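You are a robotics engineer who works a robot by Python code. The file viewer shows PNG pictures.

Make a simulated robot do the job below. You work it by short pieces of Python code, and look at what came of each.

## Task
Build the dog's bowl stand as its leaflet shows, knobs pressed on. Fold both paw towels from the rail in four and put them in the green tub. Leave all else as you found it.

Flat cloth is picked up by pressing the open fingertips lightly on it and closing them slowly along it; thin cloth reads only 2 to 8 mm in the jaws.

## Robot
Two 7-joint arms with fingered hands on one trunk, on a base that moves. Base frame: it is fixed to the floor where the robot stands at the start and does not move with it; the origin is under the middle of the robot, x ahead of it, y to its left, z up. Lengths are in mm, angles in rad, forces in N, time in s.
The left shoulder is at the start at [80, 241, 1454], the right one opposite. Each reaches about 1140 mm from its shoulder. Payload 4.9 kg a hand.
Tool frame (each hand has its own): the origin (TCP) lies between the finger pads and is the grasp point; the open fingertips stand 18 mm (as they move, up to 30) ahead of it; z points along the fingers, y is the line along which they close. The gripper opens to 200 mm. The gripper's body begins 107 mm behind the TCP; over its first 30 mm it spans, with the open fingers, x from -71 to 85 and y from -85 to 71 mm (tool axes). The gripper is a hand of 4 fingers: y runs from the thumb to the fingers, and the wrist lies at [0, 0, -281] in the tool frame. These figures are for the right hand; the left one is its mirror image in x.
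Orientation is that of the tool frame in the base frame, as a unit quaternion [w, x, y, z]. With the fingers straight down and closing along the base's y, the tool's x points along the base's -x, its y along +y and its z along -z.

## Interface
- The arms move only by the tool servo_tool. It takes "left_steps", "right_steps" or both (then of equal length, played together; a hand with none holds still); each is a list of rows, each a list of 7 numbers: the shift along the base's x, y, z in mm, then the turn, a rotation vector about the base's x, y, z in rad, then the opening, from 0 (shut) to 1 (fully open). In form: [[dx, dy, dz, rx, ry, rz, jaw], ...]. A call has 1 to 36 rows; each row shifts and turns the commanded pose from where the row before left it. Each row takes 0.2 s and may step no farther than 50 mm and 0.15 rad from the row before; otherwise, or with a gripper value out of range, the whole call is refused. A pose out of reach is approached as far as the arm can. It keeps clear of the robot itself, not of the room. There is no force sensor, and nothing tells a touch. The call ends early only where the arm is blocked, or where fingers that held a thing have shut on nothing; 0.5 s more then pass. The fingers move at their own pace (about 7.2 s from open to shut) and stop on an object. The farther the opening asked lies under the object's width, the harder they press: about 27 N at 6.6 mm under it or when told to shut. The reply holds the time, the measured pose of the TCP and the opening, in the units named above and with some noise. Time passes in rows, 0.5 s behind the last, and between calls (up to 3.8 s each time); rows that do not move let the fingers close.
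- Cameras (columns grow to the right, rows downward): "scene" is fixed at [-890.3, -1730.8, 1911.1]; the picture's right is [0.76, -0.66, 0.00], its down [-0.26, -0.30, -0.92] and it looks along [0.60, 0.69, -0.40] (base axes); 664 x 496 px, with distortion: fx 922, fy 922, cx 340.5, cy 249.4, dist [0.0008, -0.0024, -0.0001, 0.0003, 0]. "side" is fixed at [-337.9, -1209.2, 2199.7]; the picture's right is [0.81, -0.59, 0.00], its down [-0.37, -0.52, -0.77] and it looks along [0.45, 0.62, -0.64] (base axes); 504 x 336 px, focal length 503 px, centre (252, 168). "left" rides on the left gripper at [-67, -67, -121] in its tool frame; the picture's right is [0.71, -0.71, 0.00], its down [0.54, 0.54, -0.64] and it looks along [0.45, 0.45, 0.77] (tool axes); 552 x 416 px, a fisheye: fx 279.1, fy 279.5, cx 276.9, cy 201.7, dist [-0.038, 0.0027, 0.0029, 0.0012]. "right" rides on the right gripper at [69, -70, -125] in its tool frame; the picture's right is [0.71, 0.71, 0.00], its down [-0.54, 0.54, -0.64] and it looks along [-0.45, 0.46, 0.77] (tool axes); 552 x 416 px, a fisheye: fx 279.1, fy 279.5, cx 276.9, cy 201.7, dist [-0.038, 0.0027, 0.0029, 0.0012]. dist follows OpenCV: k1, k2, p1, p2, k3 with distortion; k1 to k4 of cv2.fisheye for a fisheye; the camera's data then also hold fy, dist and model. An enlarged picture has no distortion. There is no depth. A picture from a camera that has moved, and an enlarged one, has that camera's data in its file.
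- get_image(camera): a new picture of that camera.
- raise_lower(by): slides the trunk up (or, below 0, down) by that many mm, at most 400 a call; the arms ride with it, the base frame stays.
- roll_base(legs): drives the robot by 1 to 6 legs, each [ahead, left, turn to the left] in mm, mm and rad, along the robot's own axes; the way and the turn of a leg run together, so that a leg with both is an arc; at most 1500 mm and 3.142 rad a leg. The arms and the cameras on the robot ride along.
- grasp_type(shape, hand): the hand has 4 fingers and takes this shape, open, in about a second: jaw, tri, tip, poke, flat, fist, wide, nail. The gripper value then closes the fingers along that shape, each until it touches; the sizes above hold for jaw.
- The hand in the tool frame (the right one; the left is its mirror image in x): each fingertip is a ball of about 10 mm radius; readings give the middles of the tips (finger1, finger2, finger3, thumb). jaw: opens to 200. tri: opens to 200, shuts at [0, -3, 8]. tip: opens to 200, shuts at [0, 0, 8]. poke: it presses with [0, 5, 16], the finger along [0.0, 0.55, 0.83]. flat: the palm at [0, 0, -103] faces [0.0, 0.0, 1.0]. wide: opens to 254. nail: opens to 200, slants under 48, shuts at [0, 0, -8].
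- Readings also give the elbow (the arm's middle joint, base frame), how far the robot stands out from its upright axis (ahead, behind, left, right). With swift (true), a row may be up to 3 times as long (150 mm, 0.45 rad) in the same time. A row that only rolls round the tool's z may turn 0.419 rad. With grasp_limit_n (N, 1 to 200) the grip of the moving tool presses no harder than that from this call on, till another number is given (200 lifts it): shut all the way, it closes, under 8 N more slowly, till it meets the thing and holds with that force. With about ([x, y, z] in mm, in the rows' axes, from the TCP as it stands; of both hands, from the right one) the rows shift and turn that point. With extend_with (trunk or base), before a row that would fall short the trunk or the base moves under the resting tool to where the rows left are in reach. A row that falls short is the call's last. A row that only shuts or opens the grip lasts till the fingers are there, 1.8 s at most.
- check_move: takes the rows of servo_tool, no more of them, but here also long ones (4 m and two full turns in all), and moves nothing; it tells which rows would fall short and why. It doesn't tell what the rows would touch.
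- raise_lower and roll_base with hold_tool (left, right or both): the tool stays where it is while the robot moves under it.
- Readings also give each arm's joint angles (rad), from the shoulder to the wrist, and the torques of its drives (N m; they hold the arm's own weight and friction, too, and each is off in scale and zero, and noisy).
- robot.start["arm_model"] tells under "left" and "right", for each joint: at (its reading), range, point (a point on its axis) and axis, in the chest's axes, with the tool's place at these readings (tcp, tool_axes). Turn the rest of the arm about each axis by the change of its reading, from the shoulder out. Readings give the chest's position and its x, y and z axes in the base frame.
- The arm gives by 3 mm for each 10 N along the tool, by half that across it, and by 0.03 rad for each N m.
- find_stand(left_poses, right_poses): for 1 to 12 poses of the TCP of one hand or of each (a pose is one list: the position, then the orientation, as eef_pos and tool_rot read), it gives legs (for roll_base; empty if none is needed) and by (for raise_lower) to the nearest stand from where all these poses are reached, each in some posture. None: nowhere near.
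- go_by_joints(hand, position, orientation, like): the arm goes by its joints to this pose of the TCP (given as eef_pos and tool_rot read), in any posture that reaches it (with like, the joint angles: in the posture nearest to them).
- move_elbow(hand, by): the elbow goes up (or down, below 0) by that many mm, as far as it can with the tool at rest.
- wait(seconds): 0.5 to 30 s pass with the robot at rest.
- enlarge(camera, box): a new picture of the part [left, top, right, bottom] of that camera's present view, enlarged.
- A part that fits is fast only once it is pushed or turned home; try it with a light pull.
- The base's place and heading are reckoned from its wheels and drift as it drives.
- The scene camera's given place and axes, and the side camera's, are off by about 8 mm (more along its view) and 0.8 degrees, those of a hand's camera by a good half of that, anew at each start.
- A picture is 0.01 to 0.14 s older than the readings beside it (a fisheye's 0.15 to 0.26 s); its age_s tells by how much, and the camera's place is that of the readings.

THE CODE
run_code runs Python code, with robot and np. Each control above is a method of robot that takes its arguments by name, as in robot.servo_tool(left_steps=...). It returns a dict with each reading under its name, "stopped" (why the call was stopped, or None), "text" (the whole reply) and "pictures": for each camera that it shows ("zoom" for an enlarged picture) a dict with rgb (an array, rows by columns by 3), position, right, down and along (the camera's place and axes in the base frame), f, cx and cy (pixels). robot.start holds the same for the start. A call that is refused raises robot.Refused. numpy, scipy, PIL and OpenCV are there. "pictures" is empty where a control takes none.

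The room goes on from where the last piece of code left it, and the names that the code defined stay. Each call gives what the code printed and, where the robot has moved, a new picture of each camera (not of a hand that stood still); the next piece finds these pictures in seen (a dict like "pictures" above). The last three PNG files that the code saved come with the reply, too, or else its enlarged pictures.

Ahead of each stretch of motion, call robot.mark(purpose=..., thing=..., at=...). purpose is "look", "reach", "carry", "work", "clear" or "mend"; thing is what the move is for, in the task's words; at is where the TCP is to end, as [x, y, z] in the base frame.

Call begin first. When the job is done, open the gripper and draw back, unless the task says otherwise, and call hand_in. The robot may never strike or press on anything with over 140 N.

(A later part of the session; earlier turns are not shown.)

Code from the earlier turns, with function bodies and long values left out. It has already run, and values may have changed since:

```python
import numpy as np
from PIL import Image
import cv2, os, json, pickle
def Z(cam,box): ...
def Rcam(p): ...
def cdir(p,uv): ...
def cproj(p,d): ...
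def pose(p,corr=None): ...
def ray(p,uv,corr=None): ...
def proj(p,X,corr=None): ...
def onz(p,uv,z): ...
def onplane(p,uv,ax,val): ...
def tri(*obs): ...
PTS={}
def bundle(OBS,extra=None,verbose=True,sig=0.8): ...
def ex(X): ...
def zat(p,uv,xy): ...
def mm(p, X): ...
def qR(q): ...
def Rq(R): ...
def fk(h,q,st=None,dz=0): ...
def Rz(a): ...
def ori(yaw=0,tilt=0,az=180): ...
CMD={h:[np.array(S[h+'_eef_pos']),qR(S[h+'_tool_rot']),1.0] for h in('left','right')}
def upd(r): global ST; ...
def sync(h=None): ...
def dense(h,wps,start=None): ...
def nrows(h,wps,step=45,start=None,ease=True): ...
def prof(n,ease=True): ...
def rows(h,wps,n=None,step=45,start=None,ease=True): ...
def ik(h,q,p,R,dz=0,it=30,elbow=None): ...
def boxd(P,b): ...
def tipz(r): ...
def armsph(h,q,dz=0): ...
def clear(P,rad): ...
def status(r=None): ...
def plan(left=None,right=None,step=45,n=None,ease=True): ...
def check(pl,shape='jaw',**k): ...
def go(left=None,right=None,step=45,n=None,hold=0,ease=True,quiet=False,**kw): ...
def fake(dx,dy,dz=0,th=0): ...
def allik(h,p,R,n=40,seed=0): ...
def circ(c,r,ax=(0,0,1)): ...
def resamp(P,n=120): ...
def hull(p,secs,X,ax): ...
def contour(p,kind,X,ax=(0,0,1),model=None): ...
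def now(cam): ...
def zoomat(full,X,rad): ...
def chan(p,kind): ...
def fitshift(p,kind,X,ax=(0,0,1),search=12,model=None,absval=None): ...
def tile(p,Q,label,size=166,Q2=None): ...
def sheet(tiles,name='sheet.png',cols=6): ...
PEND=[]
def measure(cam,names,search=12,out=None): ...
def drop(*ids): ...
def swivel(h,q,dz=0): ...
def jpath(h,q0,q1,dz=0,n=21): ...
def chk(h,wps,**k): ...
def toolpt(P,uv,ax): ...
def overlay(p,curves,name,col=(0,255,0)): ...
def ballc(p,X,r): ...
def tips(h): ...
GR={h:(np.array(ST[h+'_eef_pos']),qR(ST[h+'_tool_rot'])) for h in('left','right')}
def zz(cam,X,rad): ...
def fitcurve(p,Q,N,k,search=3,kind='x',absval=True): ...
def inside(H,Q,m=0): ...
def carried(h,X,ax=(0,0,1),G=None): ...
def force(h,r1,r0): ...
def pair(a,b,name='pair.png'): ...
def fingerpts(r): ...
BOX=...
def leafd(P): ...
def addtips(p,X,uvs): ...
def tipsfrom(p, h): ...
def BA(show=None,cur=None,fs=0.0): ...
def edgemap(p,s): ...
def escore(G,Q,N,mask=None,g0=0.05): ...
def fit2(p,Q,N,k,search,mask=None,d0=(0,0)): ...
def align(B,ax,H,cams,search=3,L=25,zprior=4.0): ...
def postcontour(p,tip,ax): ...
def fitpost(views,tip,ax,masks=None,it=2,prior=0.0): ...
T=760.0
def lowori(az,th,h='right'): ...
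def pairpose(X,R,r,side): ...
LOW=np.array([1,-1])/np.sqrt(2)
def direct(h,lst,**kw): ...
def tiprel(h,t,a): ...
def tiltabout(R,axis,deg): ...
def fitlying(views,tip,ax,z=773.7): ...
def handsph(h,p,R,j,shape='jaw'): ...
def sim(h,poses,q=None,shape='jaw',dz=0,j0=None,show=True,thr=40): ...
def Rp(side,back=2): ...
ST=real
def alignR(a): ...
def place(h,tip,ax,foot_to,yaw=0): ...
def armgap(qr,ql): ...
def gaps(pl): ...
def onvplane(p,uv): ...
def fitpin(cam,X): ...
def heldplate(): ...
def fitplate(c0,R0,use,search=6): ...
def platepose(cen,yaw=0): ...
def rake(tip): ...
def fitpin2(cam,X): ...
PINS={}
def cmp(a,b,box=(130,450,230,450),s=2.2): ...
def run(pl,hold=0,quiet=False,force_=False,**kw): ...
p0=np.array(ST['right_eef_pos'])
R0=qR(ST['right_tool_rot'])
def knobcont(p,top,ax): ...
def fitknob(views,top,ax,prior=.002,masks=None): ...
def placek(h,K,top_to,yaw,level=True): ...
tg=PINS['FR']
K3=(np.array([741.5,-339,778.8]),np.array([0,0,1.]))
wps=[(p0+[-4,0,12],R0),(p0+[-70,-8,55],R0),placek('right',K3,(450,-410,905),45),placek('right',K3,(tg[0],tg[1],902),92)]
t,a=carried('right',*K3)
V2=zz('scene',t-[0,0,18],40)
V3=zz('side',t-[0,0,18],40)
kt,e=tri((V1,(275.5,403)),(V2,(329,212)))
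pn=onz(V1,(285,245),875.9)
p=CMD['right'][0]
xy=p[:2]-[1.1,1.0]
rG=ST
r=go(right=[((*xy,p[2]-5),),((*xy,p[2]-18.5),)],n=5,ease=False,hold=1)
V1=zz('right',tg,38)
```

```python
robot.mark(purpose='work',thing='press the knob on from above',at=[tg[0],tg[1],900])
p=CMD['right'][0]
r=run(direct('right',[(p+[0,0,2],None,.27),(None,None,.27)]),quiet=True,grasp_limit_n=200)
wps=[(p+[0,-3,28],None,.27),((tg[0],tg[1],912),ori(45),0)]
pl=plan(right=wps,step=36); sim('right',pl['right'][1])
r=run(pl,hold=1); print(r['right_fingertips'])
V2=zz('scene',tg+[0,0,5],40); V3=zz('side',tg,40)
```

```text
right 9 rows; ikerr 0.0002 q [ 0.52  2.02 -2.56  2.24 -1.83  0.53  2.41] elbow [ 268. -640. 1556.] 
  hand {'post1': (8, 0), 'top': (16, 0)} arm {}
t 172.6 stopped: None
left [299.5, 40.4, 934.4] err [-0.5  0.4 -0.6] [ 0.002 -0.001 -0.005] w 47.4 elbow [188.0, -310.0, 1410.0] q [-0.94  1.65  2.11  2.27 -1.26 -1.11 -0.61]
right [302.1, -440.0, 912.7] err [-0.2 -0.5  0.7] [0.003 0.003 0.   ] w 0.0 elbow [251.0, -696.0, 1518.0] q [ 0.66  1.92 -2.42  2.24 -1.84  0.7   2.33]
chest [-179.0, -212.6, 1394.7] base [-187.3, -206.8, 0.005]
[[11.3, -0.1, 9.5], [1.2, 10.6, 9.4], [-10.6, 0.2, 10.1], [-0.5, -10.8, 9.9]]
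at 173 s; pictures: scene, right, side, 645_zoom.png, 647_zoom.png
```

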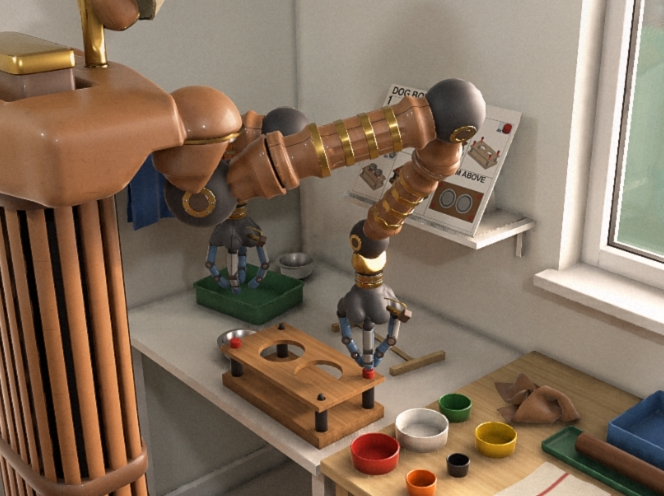

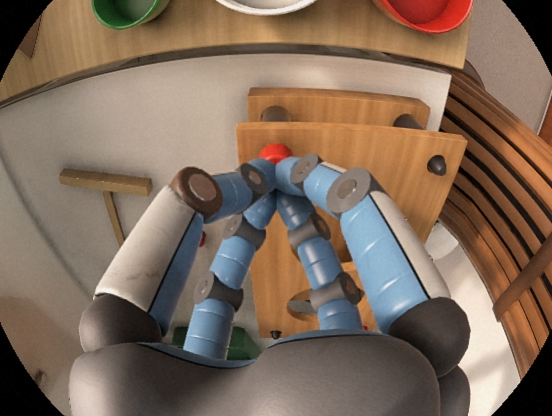

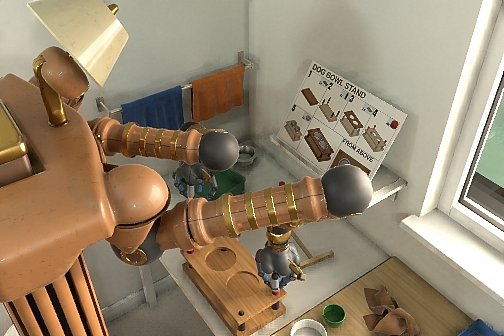

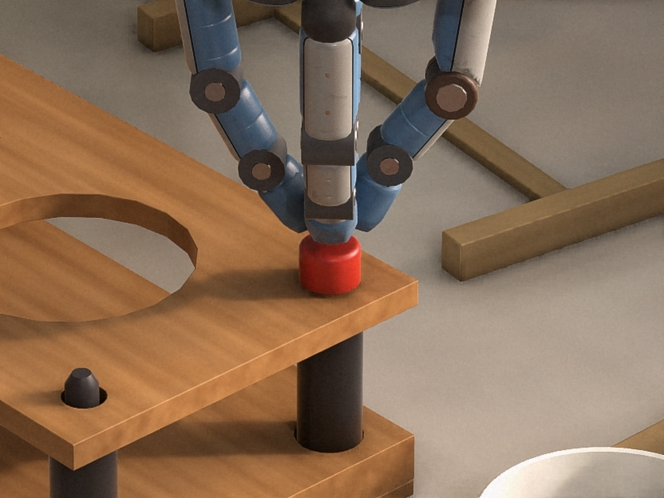

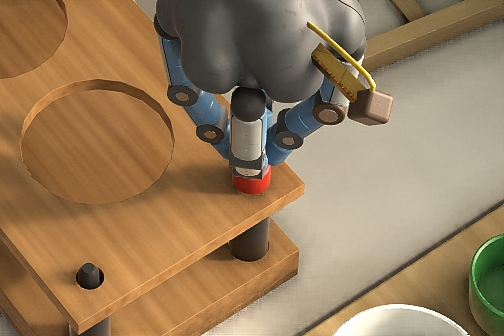

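```python
def press_test(h,kc,zp=882.5,test=True):
    rG=ST; R=CMD[h][1]; ref=np.r_[kc,866]
    a0=zz('scene',ref,40)
    r=run(direct(h,[((*kc,z),None,0) for z in(903,898,893,887,zp,zp)]),quiet=True); print('press',force(h,r,rG).round(1),r[h+'_eef_pos'])
    robot.mark(purpose='work',thing='light pull on the knob',at=[*kc,888])
    r=run(direct(h,[((*kc,895),R,0),((*kc,905),R,0),(None,None,.21),((*kc,895),None,.21),((*kc,884.8),None,.21),(None,None,0),(None,None,0)]),quiet=True); rG=r; print('w',r[h+'_width'])
    a=zz('scene',ref,40)
    r=go(**{h:[((*kc,889),)]},n=3,ease=False,hold=1,quiet=True); print('pull',force(h,r,rG).round(1),r[h+'_eef_pos'])
    b=zz('scene',ref,40)
    Image.fromarray(np.hstack([cv2.resize((255*(p['rgb'][130:420,220:450]/255.)**.75).astype(np.uint8),None,fx=1.9,fy=1.9,interpolation=cv2.INTER_CUBIC) for p in(a0,a,b)])).save('b.png')
kk=onz(V2,(330,247),880.5); print(kk)
kc=np.array([302.0,-439.3])
press_test('right',kc)
```

```text
[ 302.857 -438.879  880.5  ]
press [ 0.7 -0.9 54.3] [303.1, -436.3, 902.7]
w 21.1
pull [-0.2  0.9 -1.7] [301.7, -439.3, 888.4]
at 180 s; pictures: scene, right, side, b.png
```

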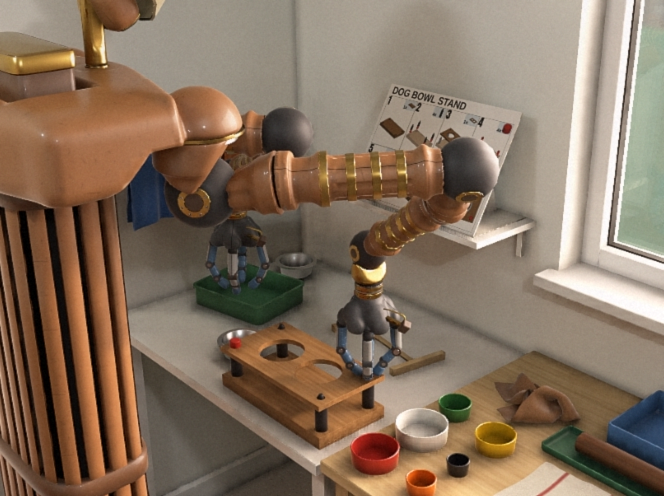

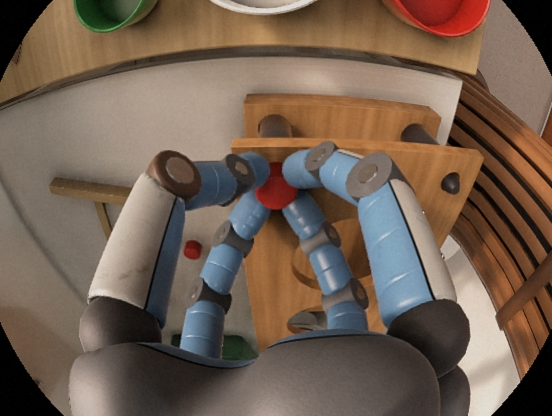

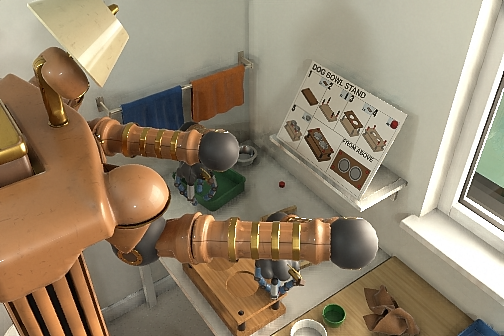

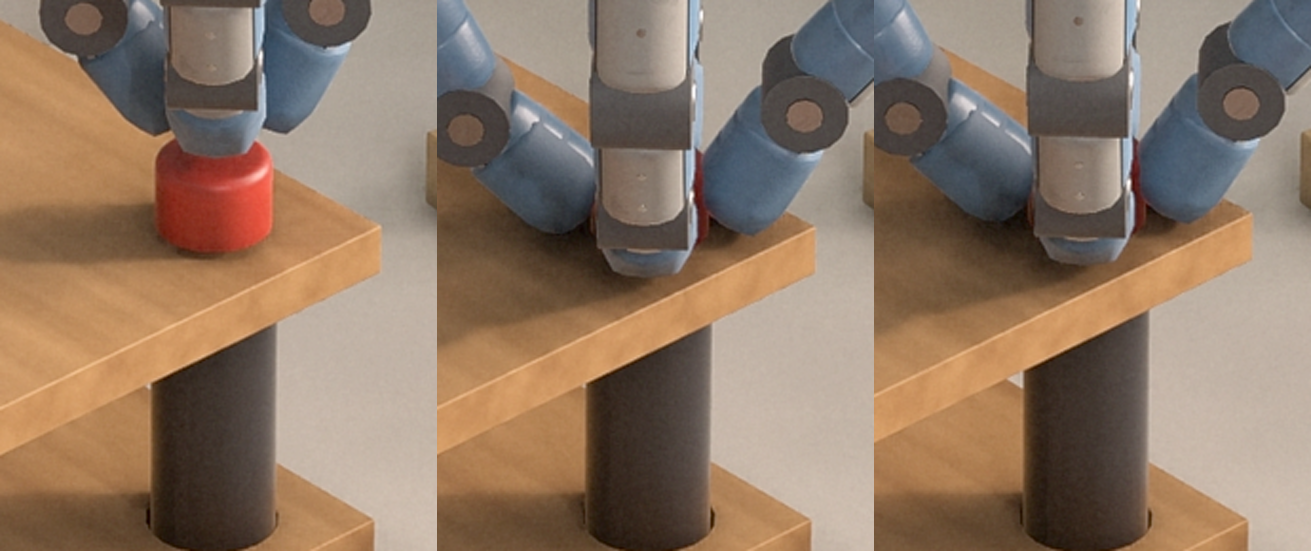

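```python
PTS['k2']=onz(now('right'),(192.5,247),775.5); tl=measure('right',['k2'],search=8); k2n=onz(PEND[-1]['p'],PEND[-1]['uv'],775.5); drop(len(PEND)-1); PTS['k2']=k2n; print(k2n)
robot.mark(purpose='reach',thing='third knob',at=[*k2n[:2],780])
r=run(direct('right',[((*kc,883.8),None,0),(None,None,.23),(None,None,.23)]),quiet=True)
wps=[((*kc,912),None,.24),((400,-300,905),None,.24),((*k2n[:2],850),None,.24),((*k2n[:2],810),None,.24)]
pl=plan(right=wps,step=38); sim('right',pl['right'][1]); gaps(pl)
r=run(pl,hold=1)
tl=measure('right',['k2'],search=5); k2n=onz(PEND[-1]['p'],PEND[-1]['uv'],775.5); drop(len(PEND)-1); print(k2n); sheet(tl,'s2.png')
```

```text
140 right k2 [-1.5 10.5] 0.49 | 
[ 421.782 -242.548  775.5  ]
right 10 rows; ikerr 0.0 q [ 0.3   1.53 -2.24  1.67 -1.7   0.91  2.21] elbow [ 330. -553. 1351.] 
  hand {'table': (32, 9), 'plate': (22, 9), 'post1': (13, 0), 'top': (20, 0)} arm {}
arm gap [185, 172, 165, 160, 153, 137, 120, 109, 109, 109]
t 184.1 stopped: None
left [299.6, 40.5, 934.4] err [-0.4  0.5 -0.6] [ 0.002 -0.001 -0.005] w 47.4 elbow [187.0, -310.0, 1410.0] q [-0.94  1.65  2.11  2.28 -1.26 -1.11 -0.61]
right [421.1, -242.4, 809.8] err [-0.7  0.1 -0.2] [0.002 0.005 0.003] w 48.4 elbow [324.0, -567.0, 1333.0] q [ 0.34  1.48 -2.19  1.67 -1.74  0.97  2.2 ]
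chest [-178.2, -211.6, 1395.0] base [-187.3, -206.8, 0.005]
141 right k2 [ 1.  -6.6] 0.45 | 
[ 420.771 -250.193  775.5  ]
at 184 s; pictures: scene, right, side, s2.png
```

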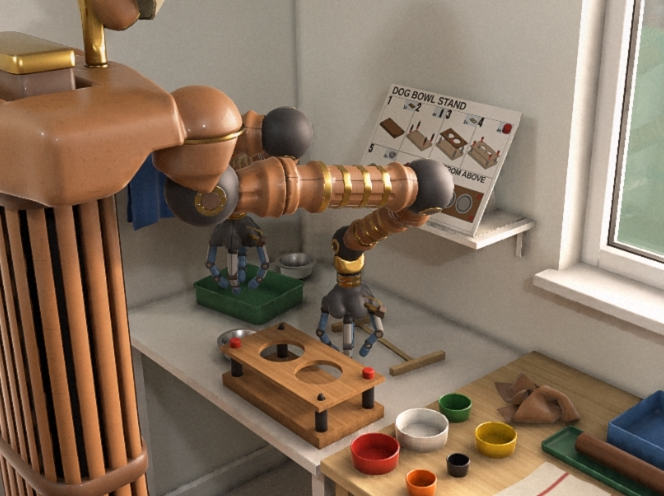

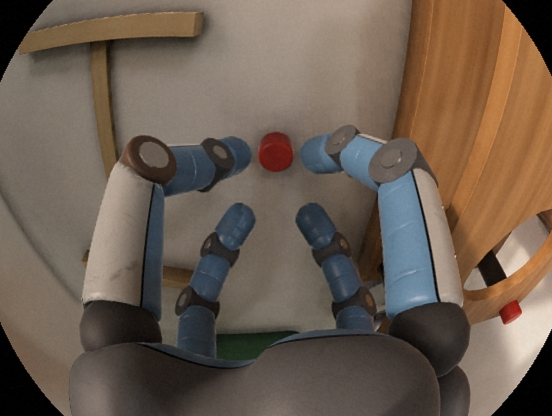

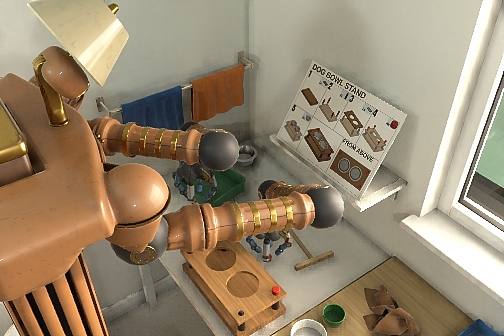

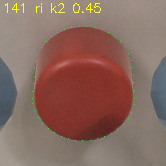

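```python
PTS['k2']=k2n; tl=measure('right',['k2'],search=3); k2n=onz(PEND[-1]['p'],PEND[-1]['uv'],775.5); drop(len(PEND)-1); print(k2n)
o=[fitpin2(c,PTS['bNR']+[0,0,86]) for c in('scene','side')]; print([(onz(f[0],f[1],875.9).round(1),round(f[2],2)) for f in o]); tg=onz(o[0][0],o[0][1],875.9)
r=run(direct('right',[((*k2n[:2],799),None,.24),((*k2n[:2],786),None,.24),((*k2n[:2],780),None,.22),(None,None,0),(None,None,0)]),quiet=True); print(r['right_width'],r['right_fingertips'])
GR['right']=(np.array(ST['right_eef_pos']),qR(ST['right_tool_rot']))
V1=zz('right',k2n,35); t,a=fitknob([V1],k2n+[0,0,1],[0,0,1],prior=.01); print(t,a)
robot.mark(purpose='carry',thing='knob onto the near right pin',at=[tg[0],tg[1],884])
wps=[((k2n[0]-3,k2n[1],860),),((340,-300,912),),((200,-410,912),),((tg[0],tg[1],902),)]
pl=plan(right=wps,step=38); sim('right',pl['right'][1]); gaps(pl)
r=run(pl,hold=1)
V1=zz('right',tg+[0,0,8],35); V2=zz('scene',tg+[0,0,8],40)
```

```text
142 right k2 [ 0.7 -0.3] 0.33 | 
[ 420.063 -250.513  775.5  ]
[(array([ 166. , -439.7,  875.9]), np.float64(0.88)), (array([ 165.9, -439.8,  875.9]), np.float64(0.88))]
20.8 [[18.6, 0.6, 8.4], [-0.1, 21.5, 7.8], [-18.6, 0.2, 6.8], [0.6, -16.7, 7.1]]
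[ 418.202 -249.684  777.047] [ 0.008 -0.041  0.999]
right 13 rows; ikerr 0.0 q [ 0.95  1.62 -2.34  2.53 -2.21  1.11  2.5 ] elbow [ 179. -797. 1391.] 
  hand {'table': (19, 0), 'plate': (24, 0), 'post3': (8, 12), 'top': (19, 12)} arm {}
arm gap [120, 120, 121, 131, 137, 130, 128, 128, 132, 139, 151, 165, 173]
t 190.0 stopped: None
left [299.7, 40.6, 934.2] err [-0.3  0.6 -0.8] [ 0.001  0.002 -0.005] w 47.4 elbow [189.0, -309.0, 1410.0] q [-0.94  1.65  2.11  2.27 -1.26 -1.11 -0.61]
right [165.1, -439.9, 902.9] err [-0.9 -0.2  0.9] [0.003 0.003 0.003] w 20.8 elbow [164.0, -810.0, 1371.0] q [ 1.    1.58 -2.31  2.53 -2.21  1.16  2.45]
chest [-179.5, -212.8, 1395.0] base [-187.3, -206.7, 0.005]
at 190 s; pictures: scene, right, side, fp.png
```

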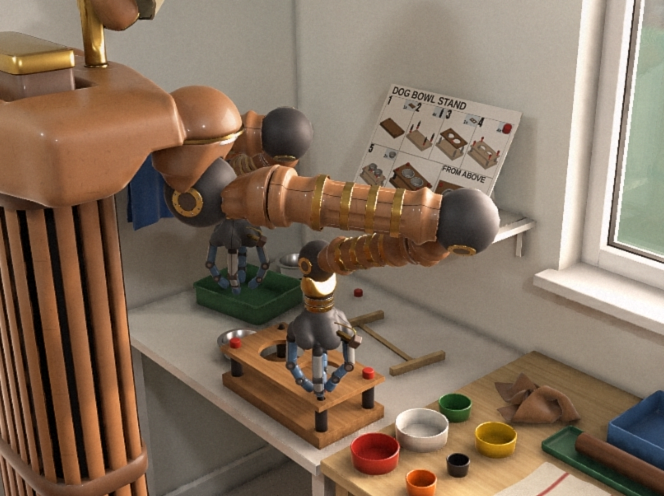

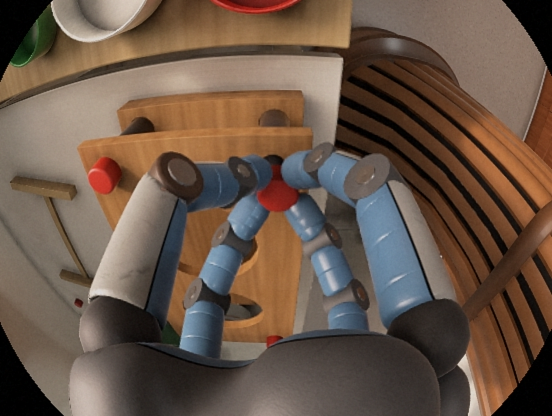

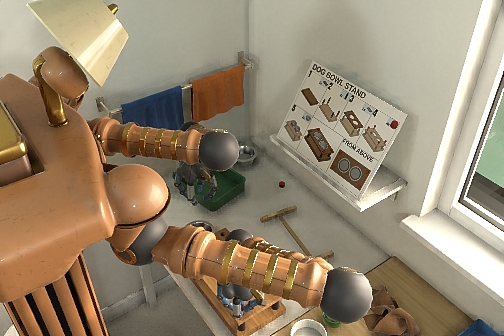

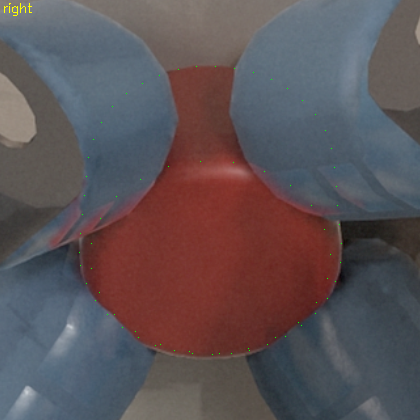

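```python
kb,_=carried('right',t); print(kb)
d=kb[:2]+[0,.3]-tg[:2]; p=CMD['right'][0]; xy=p[:2]-d; rG=ST
r=go(right=[((*xy,p[2]-3),),((*xy,884.3),)],n=5,ease=False,hold=1); print(force('right',r,rG))
ok=r['right_eef_pos'][2]<886.2
if ok:
    robot.mark(purpose='work',thing='press the knob on from above',at=[tg[0],tg[1],900])
    kc=tg[:2]+[0.7,0]
    r=run(direct('right',[(None,None,.21),((*kc,895),None,.21),((*kc,907),None,.21),(None,None,0)]),quiet=True)
    press_test('right',kc,zp=884)
```

```text
[ 163.502 -439.084  899.447]
t 191.4 stopped: None
left [299.5, 40.5, 934.4] err [-0.5  0.5 -0.6] [ 0.001  0.002 -0.005] w 47.4 elbow [189.0, -309.0, 1410.0] q [-0.94  1.65  2.11  2.27 -1.26 -1.11 -0.61]
right [167.9, -440.5, 885.9] err [-0.6  0.1  1.6] [0.003 0.003 0.003] w 20.8 elbow [164.0, -809.0, 1357.0] q [ 0.99  1.55 -2.34  2.5  -2.24  1.16  2.44]
chest [-179.8, -212.9, 1395.1] base [-187.3, -206.8, 0.005]
[ 0.105 -0.35   6.334]
press [-2.5  0.5 55.6] [164.0, -437.3, 903.4]
w 19.5
pull [-0.4  0.7 -3.3] [165.9, -439.5, 888.5]
at 202 s; pictures: scene, right, side, b.png
```

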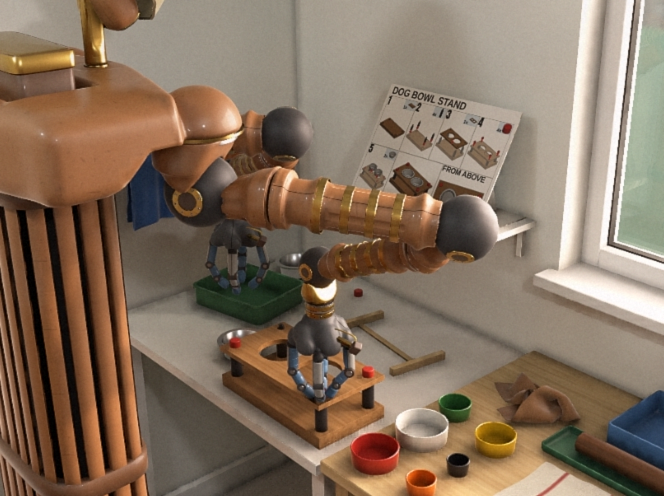

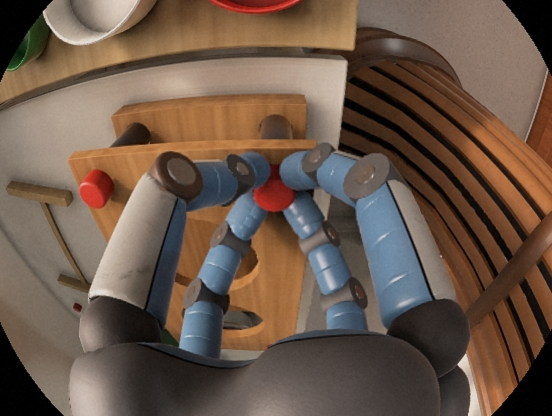

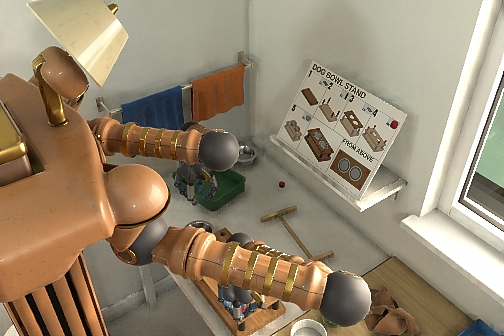

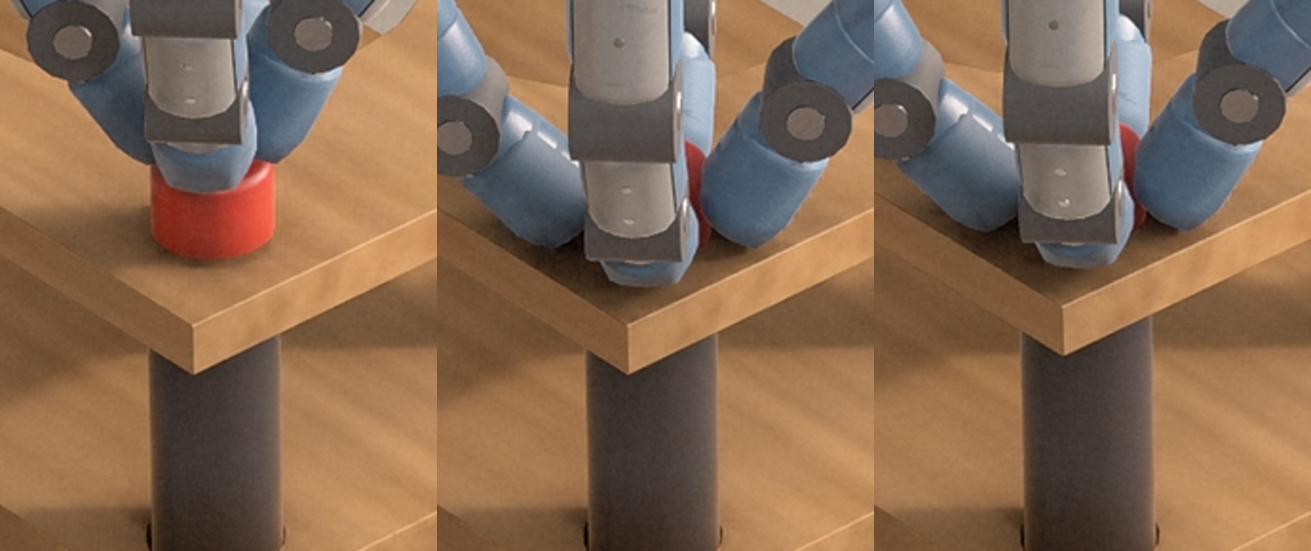

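```python
robot.mark(purpose='clear',thing='pressed knob',at=[*kc,915])
r=run(direct('right',[((*kc,883.8),None,0),(None,None,.23),(None,None,.23)]),quiet=True)
def lowL(az,th): return ori(az-315,th,az)
LOWL=np.array([-1,-1])/np.sqrt(2)
k1=PTS['k1']; az1=190; R1k=lowL(az1,38); f1=-np.array([np.cos(np.radians(az1)),np.sin(np.radians(az1)),0])
g1o=pairpose(np.r_[k1[:2],771.8]-2.5*f1,R1k,39,LOWL); pre1=g1o-28*f1+[0,0,22]
BOX['tub']=([330,83,T],[385,330,816]); BOX['tub2']=([370,118,T],[573,362,816]); BOX['tub3']=([372,84,T],[470,130,816])
wl=[((500,25,900),lowL(225,20),.29),(pre1,R1k,.29)]
wr=[((*kc,915),None,.3),((230,-500,950),None,.8)]
pl=plan(left=wl,right=wr,step=40); check(pl); gaps(pl)
q=sim('left',pl['left'][1]+[(g1o,R1k,.29)])
for az in(190,150,110):
    Rf=lowL(az,38); g=pairpose([302,-129,878],Rf,29,LOWL)
    rw,ps=rows('left',[(pre1+[-30,0,30],R1k),((450,-50,915),lowL((az+190)/2,38)),(g+[0,0,20],Rf),(g,Rf)],start=(g1o,R1k,.2)); qq=sim('left',ps,q=q); print(az,'gap',armgap(np.array(ST['right_joint angles']),qq))
```

```text
left 15 rows; ikerr 0.0 q [-0.75  1.12  1.84  1.35 -0.65 -0.72 -1.65] elbow [ 214. -210. 1192.] 
  hand {'table': (23, 14)} arm {'shelf': (54, 13), 'leaflet': (79, 12)}
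right 15 rows; ikerr 0.0002 q [ 1.03  1.85 -2.26  2.45 -1.95  0.92  2.22] elbow [ 145. -810. 1495.] 
  hand {'post3': (9, 0), 'top': (6, 0)} arm {}
every row is in reach
left fingertips at the last pose, as now bent (base frame): [[690.0, 20.0, 795.0], [728.0, 26.0, 825.0], [719.0, 73.0, 825.0], [682.0, 67.0, 795.0]]
right fingertips at the last pose, as now bent (base frame): [[206.0, -524.0, 942.0], [206.0, -477.0, 942.0], [254.0, -477.0, 942.0], [253.0, -524.0, 942.0]]
arm gap [181, 163, 144, 125, 109, 96, 88, 85, 86, 93, 107, 130, 161, 189, 203]
left 16 rows; ikerr 0.0001 q [-0.66  1.11  1.83  1.19 -0.71 -0.64 -1.6 ] elbow [ 232. -179. 1188.] 
  hand {'wallx': (29, 15), 'table': (1, 15)} arm {'shelf': (54, 13), 'leaflet': (79, 12)}
left 13 rows; ikerr 0.0001 q [-1.75  1.38  2.3   2.34 -0.33 -0.74 -1.73] elbow [-151. -402. 1285.] 
  hand {'table': (21, 0), 'post2': (-4, 12), 'top': (3, 12)} arm {'shelf': (53, 0), 'leaflet': (79, 0)}
190 gap 86.39603771582841
left 14 rows; ikerr 0.0001 q [-1.67  1.1   2.26  2.4  -0.1  -1.46 -2.28] elbow [-113. -356. 1168.] 
  hand {'table': (20, 0), 'post2': (-6, 13), 'top': (3, 13)} arm {'shelf': (53, 0)}
150 gap 178.48028080230978
left 15 rows; ikerr 0.0051 q [-1.33  1.03  2.09  2.26 -0.32 -1.99 -2.97] elbow [  19. -323. 1149.] 
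  hand {'table': (21, 0), 'post2': (-5, 14), 'top': (3, 14)} arm {'shelf': (53, 0)}
110 gap 96.35930906597045
at 203 s; pictures: scene, right, side
```

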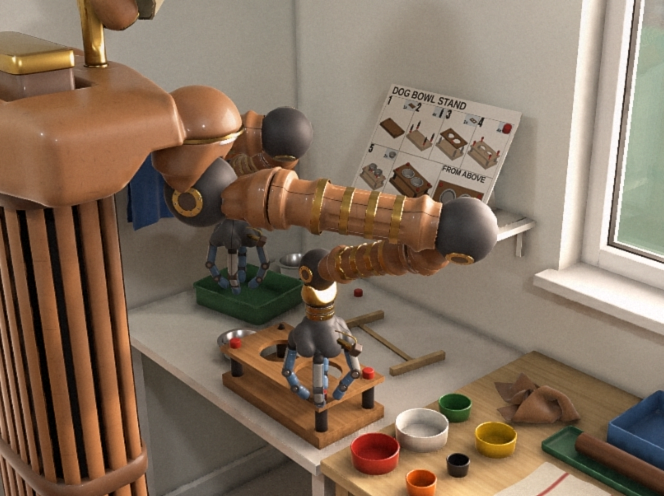

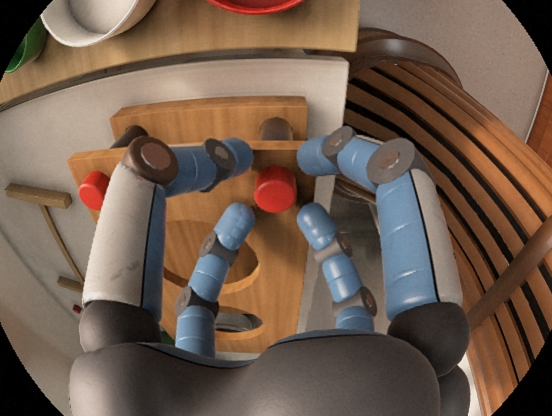

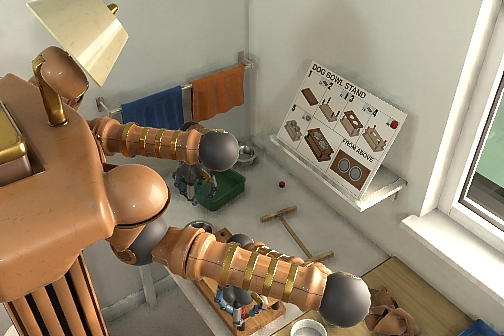

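```python
wl=[((430,120,1000),ori(-45),.6),((560,190,1045),ori(-45),.8)]
wr=[((*kc,915),None,.29),((260,-470,1060),None,.29)]
pl=plan(left=wl,right=wr,step=42); check(pl); gaps(pl)
ql=sim('left',pl['left'][1],show=False); qr=sim('right',pl['right'][1],show=False)
real=ST; ST=fake(0,0,-130)
az1=205; R1k=lowori(az1,38); f1=-np.array([np.cos(np.radians(az1)),np.sin(np.radians(az1)),0])
g1o=pairpose(np.r_[k1[:2],771.8]-2.5*f1,R1k,39,LOW); pre1=g1o-28*f1+[0,0,22]
qg,e=ik('right',[0.0,1.15,-1.86,1.06,0.65,-0.72,0.35],g1o,R1k); print(qg,e,fk('right',qg)[2][3],armgap(qg,ql),{k:round(v) for k,v in clear(*armsph('right',qg)).items() if v<80})
mid=(np.array([540,-150,900.]),lowori(215,35))
qm,e=ik('right',[0.3,1.3,-1.9,1.7,0.6,-0.9,0.3],*mid); print(qm,e)
print('joint path',jpath('right',qr,qm)[:3]); print(jpath('right',qr,qm)[3][::3].round())
rw,ps=rows('right',[mid,(pre1,R1k)],start=(np.array([260,-470,930.]),ori(45),.29)); q=qr.copy()
for p_,R_,j in ps: q,e=ik('right',q,p_,R_); print(q.round(2),round(e,3))
ST=real
```

```text
left 10 rows; ikerr 0.0 q [-0.44  1.71  1.89  1.51 -1.74 -1.27 -0.23] elbow [ 313. -123. 1445.] 
  hand {} arm {}
right 10 rows; ikerr 0.0456 q [ 1.05  2.02 -1.98  2.46 -1.58  0.98  2.1 ] elbow [ 129. -789. 1575.] 
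  hand {'post3': (11, 0), 'top': (13, 0)} arm {}
right hand would fall short: row 3, 4 (row 3: joint 4 at its end (1 is at the shoulder); short by 11.0 mm and 0.0 rad; another posture of the arm reaches the last pose; with extend_with the robot looks for a place from which the rows are in reach)
left fingertips at the last pose, as now bent (base frame): [[584.0, 166.0, 1036.0], [584.0, 214.0, 1036.0], [536.0, 214.0, 1036.0], [536.0, 166.0, 1036.0]]
right fingertips at the last pose, as now bent (base frame): [[236.0, -494.0, 1052.0], [236.0, -447.0, 1052.0], [284.0, -446.0, 1052.0], [283.0, -494.0, 1052.0]]
arm gap [191, 193, 197, 202, 208, 218, 232, 251, 268, 276]
[-0.227  1.318 -1.758  0.703  1.064 -0.722  0.013] 0.000271203918878958 [ 304.798 -314.186 1146.682] 55.731407900645905 {'shelf': 47, 'leaflet': 68}
[ 0.505  1.509 -1.826  1.904  0.899 -0.971  0.244] 4.827099634212572e-06
joint path (215, {'shelf': -19, 'table': 81, 'plate': 61, 'post1': 19, 'post3': 32, 'top': 29, 'leaflet': -8}, {})
[[ 255. -468.  932.]
 [ 250. -324.  953.]
 [ 288. -202. 1011.]
 [ 367. -124. 1068.]
 [ 464.  -96. 1086.]
 [ 541. -104. 1047.]
 [ 561. -129.  964.]]
[ 1.02  2.01 -1.98  2.44 -1.57  0.95  2.16] 0.0
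[ 0.96  2.   -1.98  2.39 -1.58  0.9   2.28] 0.0
[ 0.89  1.98 -1.99  2.34 -1.61  0.85  2.41] 0.0
[ 0.83  1.97 -2.    2.28 -1.65  0.8   2.56] 0.0
[ 0.76  1.94 -2.    2.23 -1.72  0.76  2.71] 0.0
[ 0.71  1.88 -1.99  2.18 -1.8   0.77  2.87] 0.0
[ 0.68  1.76 -1.93  2.12 -1.91  0.85  3.  ] 0.0
[ 0.69  1.46 -1.74  2.06 -2.07  1.1   3.  ] 0.0
[ 0.64  1.23 -1.6   1.99 -2.24  1.26  3.  ] 0.0
[ 0.55  1.05 -1.47  1.91 -2.4   1.34  3.  ] 0.0
[ 0.44  1.02 -1.4   1.8  -2.46  1.34  3.  ] 0.0
[ 0.33  1.   -1.34  1.67 -2.51  1.31  3.  ] 0.0
[ 0.22  0.99 -1.29  1.53 -2.55  1.27  3.  ] 0.0
[ 0.11  1.   -1.23  1.37 -2.58  1.21  3.  ] 0.0
[-0.01  1.01 -1.18  1.19 -2.61  1.14  3.  ] 0.0
[-0.11  1.04 -1.14  1.03 -2.62  1.07  3.  ] 0.0
[-0.15  1.05 -1.13  0.95 -2.62  1.03  3.  ] 0.0
at 203 s; pictures: scene, side
```

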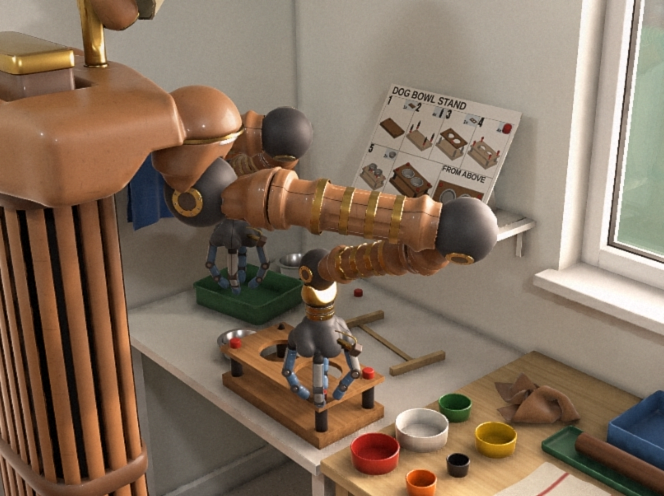

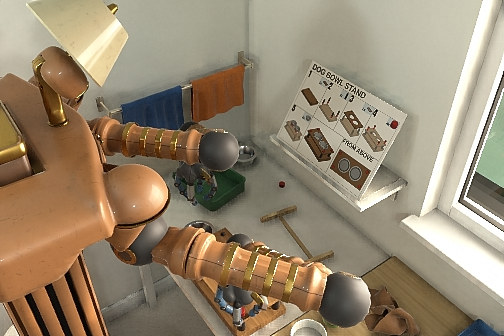

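```python
wl=[((430,120,990),ori(-45),.6),((560,190,1025),ori(-45),.8)]
wr=[((*kc,912),None,.29),((250,-420,960),None,.29),((400,-330,1030),ori(35),.29)]
pl=plan(left=wl,right=wr,step=42); check(pl); gaps(pl)
ql=sim('left',pl['left'][1],show=False); qr=sim('right',pl['right'][1],show=False)
real=ST; ST=fake(0,0,-110)
az1=220; R1k=lowori(az1,38); f1=-np.array([np.cos(np.radians(az1)),np.sin(np.radians(az1)),0])
g1o=pairpose(np.r_[k1[:2],771.8]-2.5*f1,R1k,39,LOW); pre1=g1o-28*f1+[0,0,22]
w2=[((560,-130,875),lowori(230,30),.29),(pre1,R1k,.29)]
rw,ps=rows('right',w2+[(g1o,R1k)],start=(np.array([400,-330,920.]),ori(35),.29)); q=sim('right',ps,q=qr); print(armgap(q,ql))
ST=real
```

```text
left 10 rows; ikerr 0.0 q [-0.43  1.68  1.9   1.5  -1.71 -1.25 -0.24] elbow [ 315. -121. 1433.] 
  hand {} arm {}
right 10 rows; ikerr 0.0001 q [ 0.6   1.91 -2.04  2.04 -1.45  1.02  2.28] elbow [ 269. -661. 1526.] 
  hand {'post3': (15, 0), 'top': (19, 0)} arm {}
every row is in reach
left fingertips at the last pose, as now bent (base frame): [[584.0, 166.0, 1016.0], [584.0, 214.0, 1016.0], [536.0, 214.0, 1016.0], [536.0, 166.0, 1016.0]]
right fingertips at the last pose, as now bent (base frame): [[372.0, -350.0, 1022.0], [381.0, -304.0, 1022.0], [427.0, -311.0, 1022.0], [418.0, -358.0, 1022.0]]
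arm gap [185, 177, 177, 177, 173, 169, 166, 164, 164, 164]
right 14 rows; ikerr 0.0002 q [-0.24  1.38 -2.06  0.63 -1.48  0.48  2.66] elbow [ 308. -312. 1183.] 
  hand {'shelf': (21, 10), 'wallx': (17, 13), 'table': (1, 13), 'plate': (39, 9)} arm {'shelf': (21, 10), 'leaflet': (43, 10)}
74.30862040803076
at 203 s; pictures: scene, side
```

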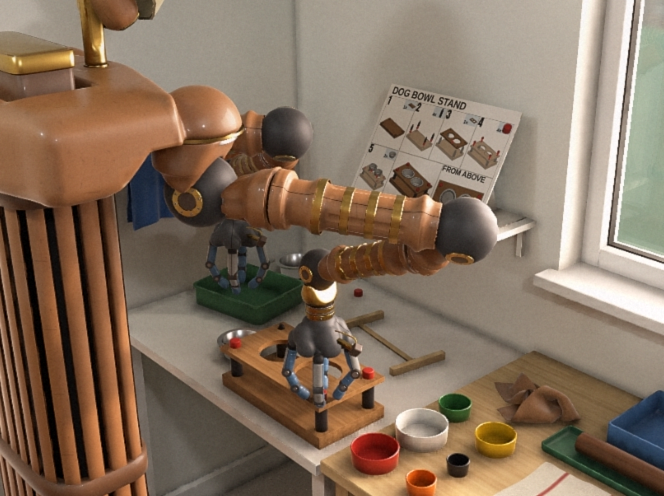

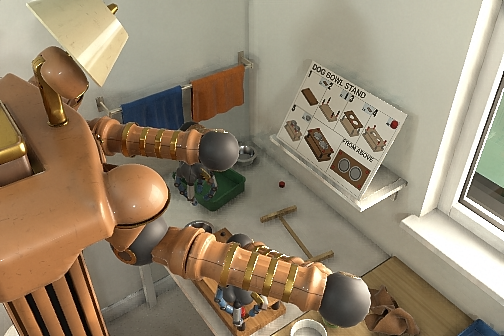

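```python
robot.mark(purpose='reach',thing='fourth knob (right); far bowl (left)',at=g1o.tolist())
wl=[((430,120,930),ori(-45),.6),((560,190,915),ori(-45),.8)]
wr=[((*kc,912),None,.29),((250,-410,930),None,.29),((400,-330,920),ori(35),.29)]
r=go(left=wl,right=wr,step=42,quiet=True)
r=upd(robot.raise_lower(by=-110,hold_tool='both')); status(); sync()
w2=[((550,-130,868),lowori(228,33),.29),(pre1,R1k,.29)]
pl=plan(right=w2,step=38); sim('right',pl['right'][1]+[(g1o,R1k,.29)]); gaps(pl)
r=run(pl,hold=1)
tl=measure('right',['k1'],search=4); k1n=onz(PEND[-1]['p'],PEND[-1]['uv'],775.5); drop(len(PEND)-1); print(k1n,k1); sheet(tl,'s2.png')
```

```text
t 208.5 stopped: None
left [560.8, 190.4, 914.7] err [ 0.8  0.4 -0.3] [ 0.001  0.002 -0.005] w 159.3 elbow [314.0, -130.0, 1308.0] q [-0.45  1.64  1.85  1.51 -1.66 -1.29 -0.25]
right [400.2, -330.5, 920.1] err [ 0.2 -0.5  0.1] [ 0.001 -0.002  0.003] w 59.2 elbow [265.0, -702.0, 1336.0] q [ 0.68  1.7  -1.87  2.05 -1.59  1.24  2.3 ]
chest [-177.9, -211.0, 1287.8] base [-187.3, -206.8, 0.005]
right 16 rows; ikerr 0.0002 q [-0.2   1.27 -1.69  0.65 -1.86  0.61  2.65] elbow [ 305. -325. 1150.] 
  hand {'shelf': (28, 13), 'wallx': (17, 15), 'table': (1, 15), 'plate': (29, 11)} arm {'shelf': (25, 13), 'leaflet': (46, 14)}
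arm gap [151, 151, 152, 154, 157, 162, 169, 168, 150, 135, 111, 91, 80, 74, 72]
t 212.7 stopped: None
left [560.8, 191.8, 913.7] err [ 0.   1.4 -1. ] [-0.001 -0.002  0.   ] w 159.3 elbow [314.0, -130.0, 1307.0] q [-0.46  1.64  1.85  1.51 -1.66 -1.3  -0.25]
right [701.7, 39.9, 817.1] err [-1.1  0.7  0. ] [ 0.005  0.002 -0.   ] w 59.2 elbow [305.0, -390.0, 1113.0] q [-0.05  1.16 -1.43  0.93 -2.22  0.8   2.75]
chest [-177.2, -209.3, 1284.9] base [-187.3, -206.8, 0.005]
143 right k1 [-0.2  0.9] 0.36 | 
[715.063  49.203 775.5  ] [713.277  47.987 775.524]
at 213 s; pictures: scene, right, left, side, s2.png
```

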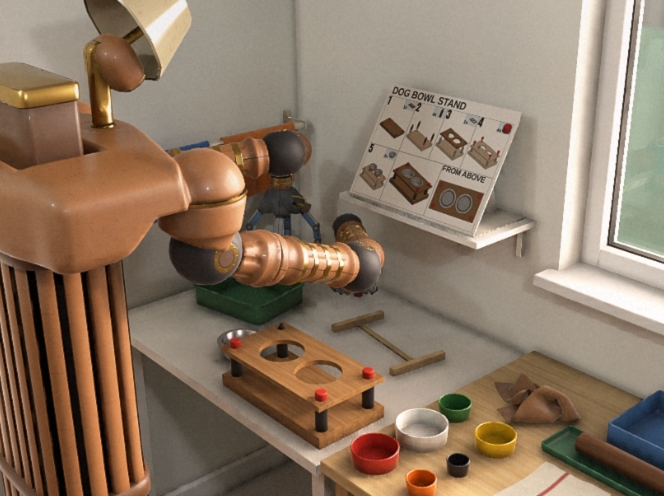

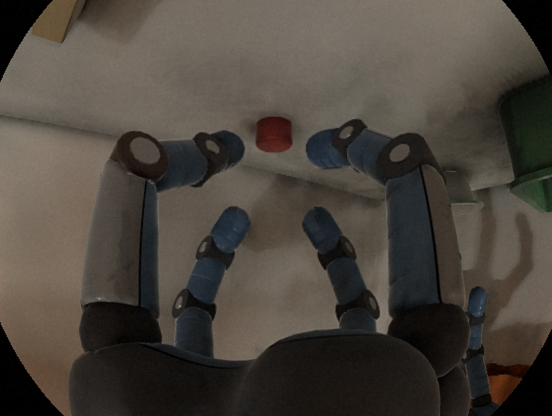

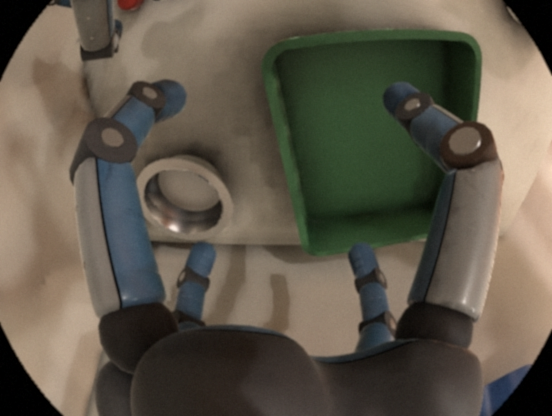

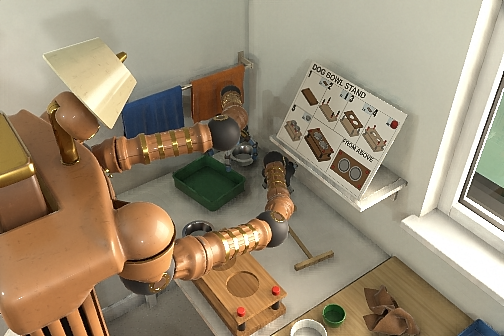

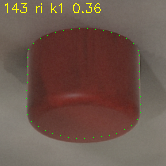

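```python
print(status())
print(CMD)
print(k1n,f1,g1o,pre1,PINS)
```

```text
t 212.7 stopped: None
left [560.8, 191.8, 913.7] err [ 0.   1.4 -1. ] [-0.001 -0.002  0.   ] w 159.3 elbow [314.0, -130.0, 1307.0] q [-0.46  1.64  1.85  1.51 -1.66 -1.3  -0.25]
right [701.7, 39.9, 817.1] err [-1.1  0.7  0. ] [ 0.005  0.002 -0.   ] w 59.2 elbow [305.0, -390.0, 1113.0] q [-0.05  1.16 -1.43  0.93 -2.22  0.8   2.75]
chest [-177.2, -209.3, 1284.9] base [-187.3, -206.8, 0.005]
None
{'left': [array([560.8, 190.4, 914.7]), array([[-0.704,  0.711, -0.002],
       [ 0.711,  0.704,  0.001],
       [ 0.002, -0.001, -1.   ]]), 0.8], 'right': [array([702.787,  39.184, 817.082]), array([[-0.881, -0.028,  0.472],
       [ 0.184,  0.9  ,  0.396],
       [-0.435,  0.435, -0.788]]), 0.29]}
[715.063  49.203 775.5  ] [ 0.766  0.643 -0.   ] [724.236  57.182 795.082] [702.787  39.184 817.082] {'NL': array([ 165.697, -129.056,  875.958]), 'FL': array([ 301.907, -128.643,  875.897]), 'NR': array([ 166.017, -439.637,  875.955]), 'FR': array([ 302.281, -439.549,  875.822])}
at 213 s; pictures: none, as the robot has not moved
```

```python
for c in('scene','right','side'):
    Image.fromarray(now(c)['rgb']).save(c+'.png')
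print(g1o, pairpose([714.2,48.6,771.8]-2.5*f1,R1k,39,LOW))
```

```text
[724.236  57.182 795.082] [725.159  57.796 795.082]
at 213 s; pictures: scene.png, right.png, side.png
```

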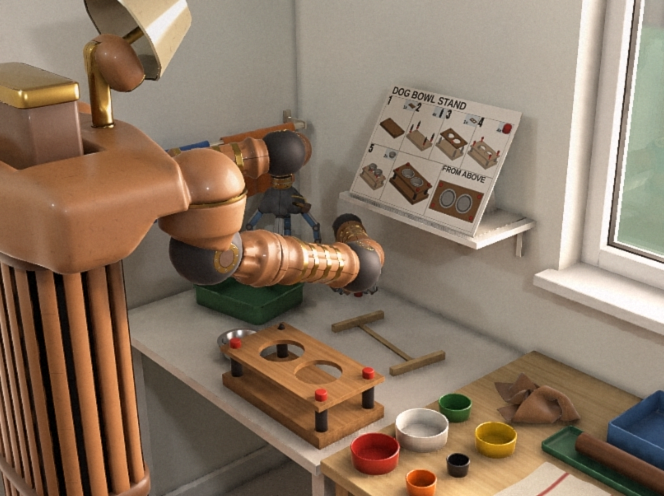

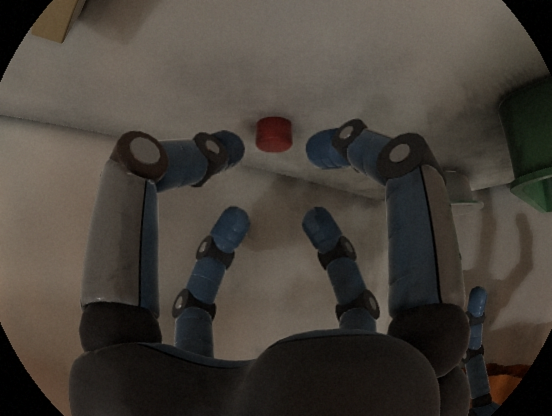

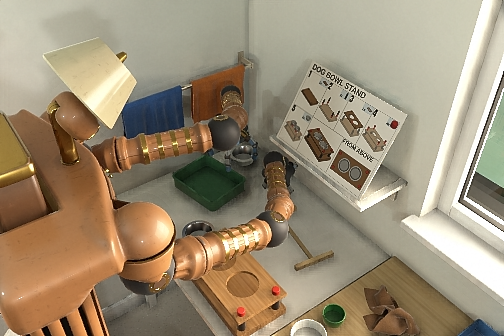

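```python
sync('right'); CMD['right'][2]=.29
g1o=pairpose([714.4,48.7,771.8]-2.5*f1,R1k,39,LOW)
robot.mark(purpose='reach',thing='fourth knob',at=g1o.tolist())
pl=plan(right=[(g1o+[0,0,5]-8*f1,R1k,.29),(g1o,R1k,.29)],n=4)
check(pl)
run(pl,hold=1)
print(tips('right').round(1))
p=now('right'); z=zoomat(p,[714.4,48.7,770],45); Image.fromarray((255*(z['rgb']/255.)**.6).astype(np.uint8)).save('a.png')
print(onz(z,fitshift(z,'k',np.array([714.4,48.7,775.5]))[0],775.5))
```

```text
right 4 rows; ikerr 0.0001 q [-0.19  1.2  -1.47  0.66 -2.03  0.69  2.61] elbow [ 300. -329. 1128.] 
  hand {'shelf': (33, 0), 'wallx': (16, 3), 'table': (1, 3)} arm {'shelf': (29, 0), 'leaflet': (49, 0)}
every row is in reach
right fingertips at the last pose, as now bent (base frame): [[696.0, 67.0, 772.0], [729.0, 95.0, 806.0], [763.0, 53.0, 805.0], [731.0, 25.0, 772.0]]
t 213.9 stopped: None
left [560.8, 191.7, 913.9] err [ 0.   1.3 -0.8] [-0.001 -0.002  0.   ] w 159.3 elbow [314.0, -130.0, 1307.0] q [-0.46  1.64  1.85  1.51 -1.66 -1.3  -0.25]
right [726.2, 57.4, 795.1] err [ 0.8 -0.5  0. ] [-0.002  0.004  0.001] w 59.2 elbow [294.0, -330.0, 1120.0] q [-0.2   1.18 -1.38  0.65 -2.11  0.72  2.58]
chest [-177.4, -209.0, 1284.9] base [-187.3, -206.8, 0.005]
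[[696.6  67.1 772.8]
 [728.9  96.  805.2]
 [763.1  53.7 805.1]
 [730.9  26.6 772.6]]
[716.21   49.245 775.5  ]
at 214 s; pictures: scene, right, side, a.png
```

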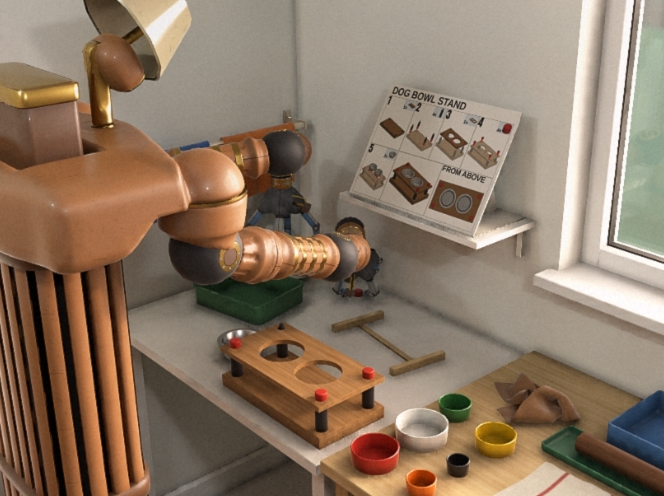

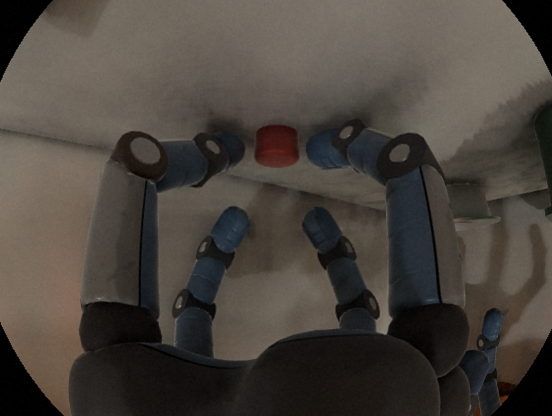

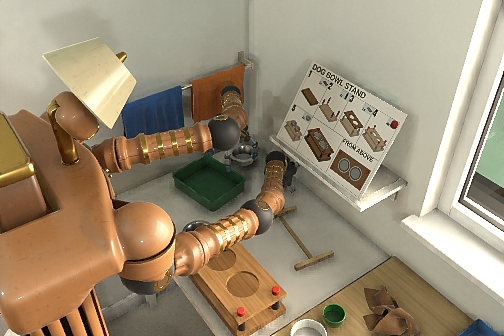

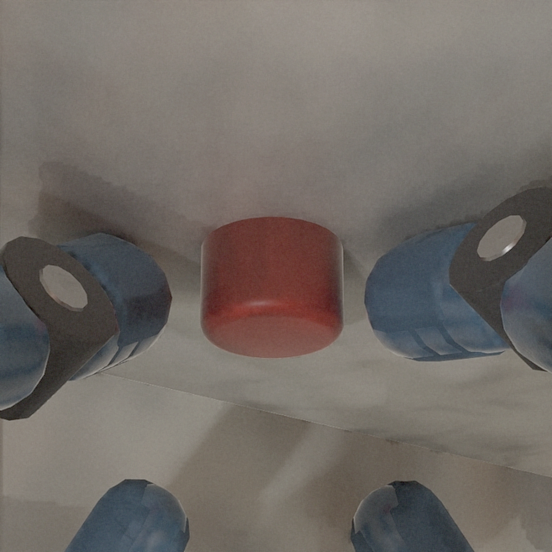

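```python
p=CMD['right'][0].copy(); zv=np.array([0,0,1.])
robot.mark(purpose='reach',thing='fourth knob',at=(p-2.5*f1-4.5*zv).tolist())
r=run(direct('right',[(p-1*f1-1.5*zv,None,.265),(p-2*f1-3*zv,None,.24),(p-2.5*f1-4*zv,None,.22),(p-2.5*f1-4.5*zv,None,.14)]),hold=2,grasp_limit_n=7)
print(tips('right').round(1))
zr=zz('right',[715,49,770],45); zs=zz('scene',[715,49,770],40)
t,a=fitknob([zr,zs],[716,50,777],[0,0,1]); print(t,a)
```

```text
t 216.2 stopped: None
left [560.9, 191.9, 913.7] err [ 0.1  1.5 -1. ] [-0.003 -0.001  0.   ] w 159.3 elbow [314.0, -130.0, 1307.0] q [-0.46  1.64  1.85  1.51 -1.66 -1.3  -0.25]
right [723.5, 55.1, 791.1] err [ 0.1 -1.2  0.5] [-0.004  0.002  0.   ] w 42.8 elbow [295.0, -336.0, 1116.0] q [-0.18  1.17 -1.38  0.67 -2.13  0.72  2.6 ]
chest [-177.2, -209.0, 1284.9] base [-187.3, -206.8, 0.005]
[[702.   64.3 775.2]
 [723.4  76.6 797.4]
 [744.3  52.9 797.4]
 [728.   31.9 772.5]]
[715.667  49.105 778.063] [-0.054 -0.059  0.997]
at 216 s; pictures: scene, right, side, fp.png
```

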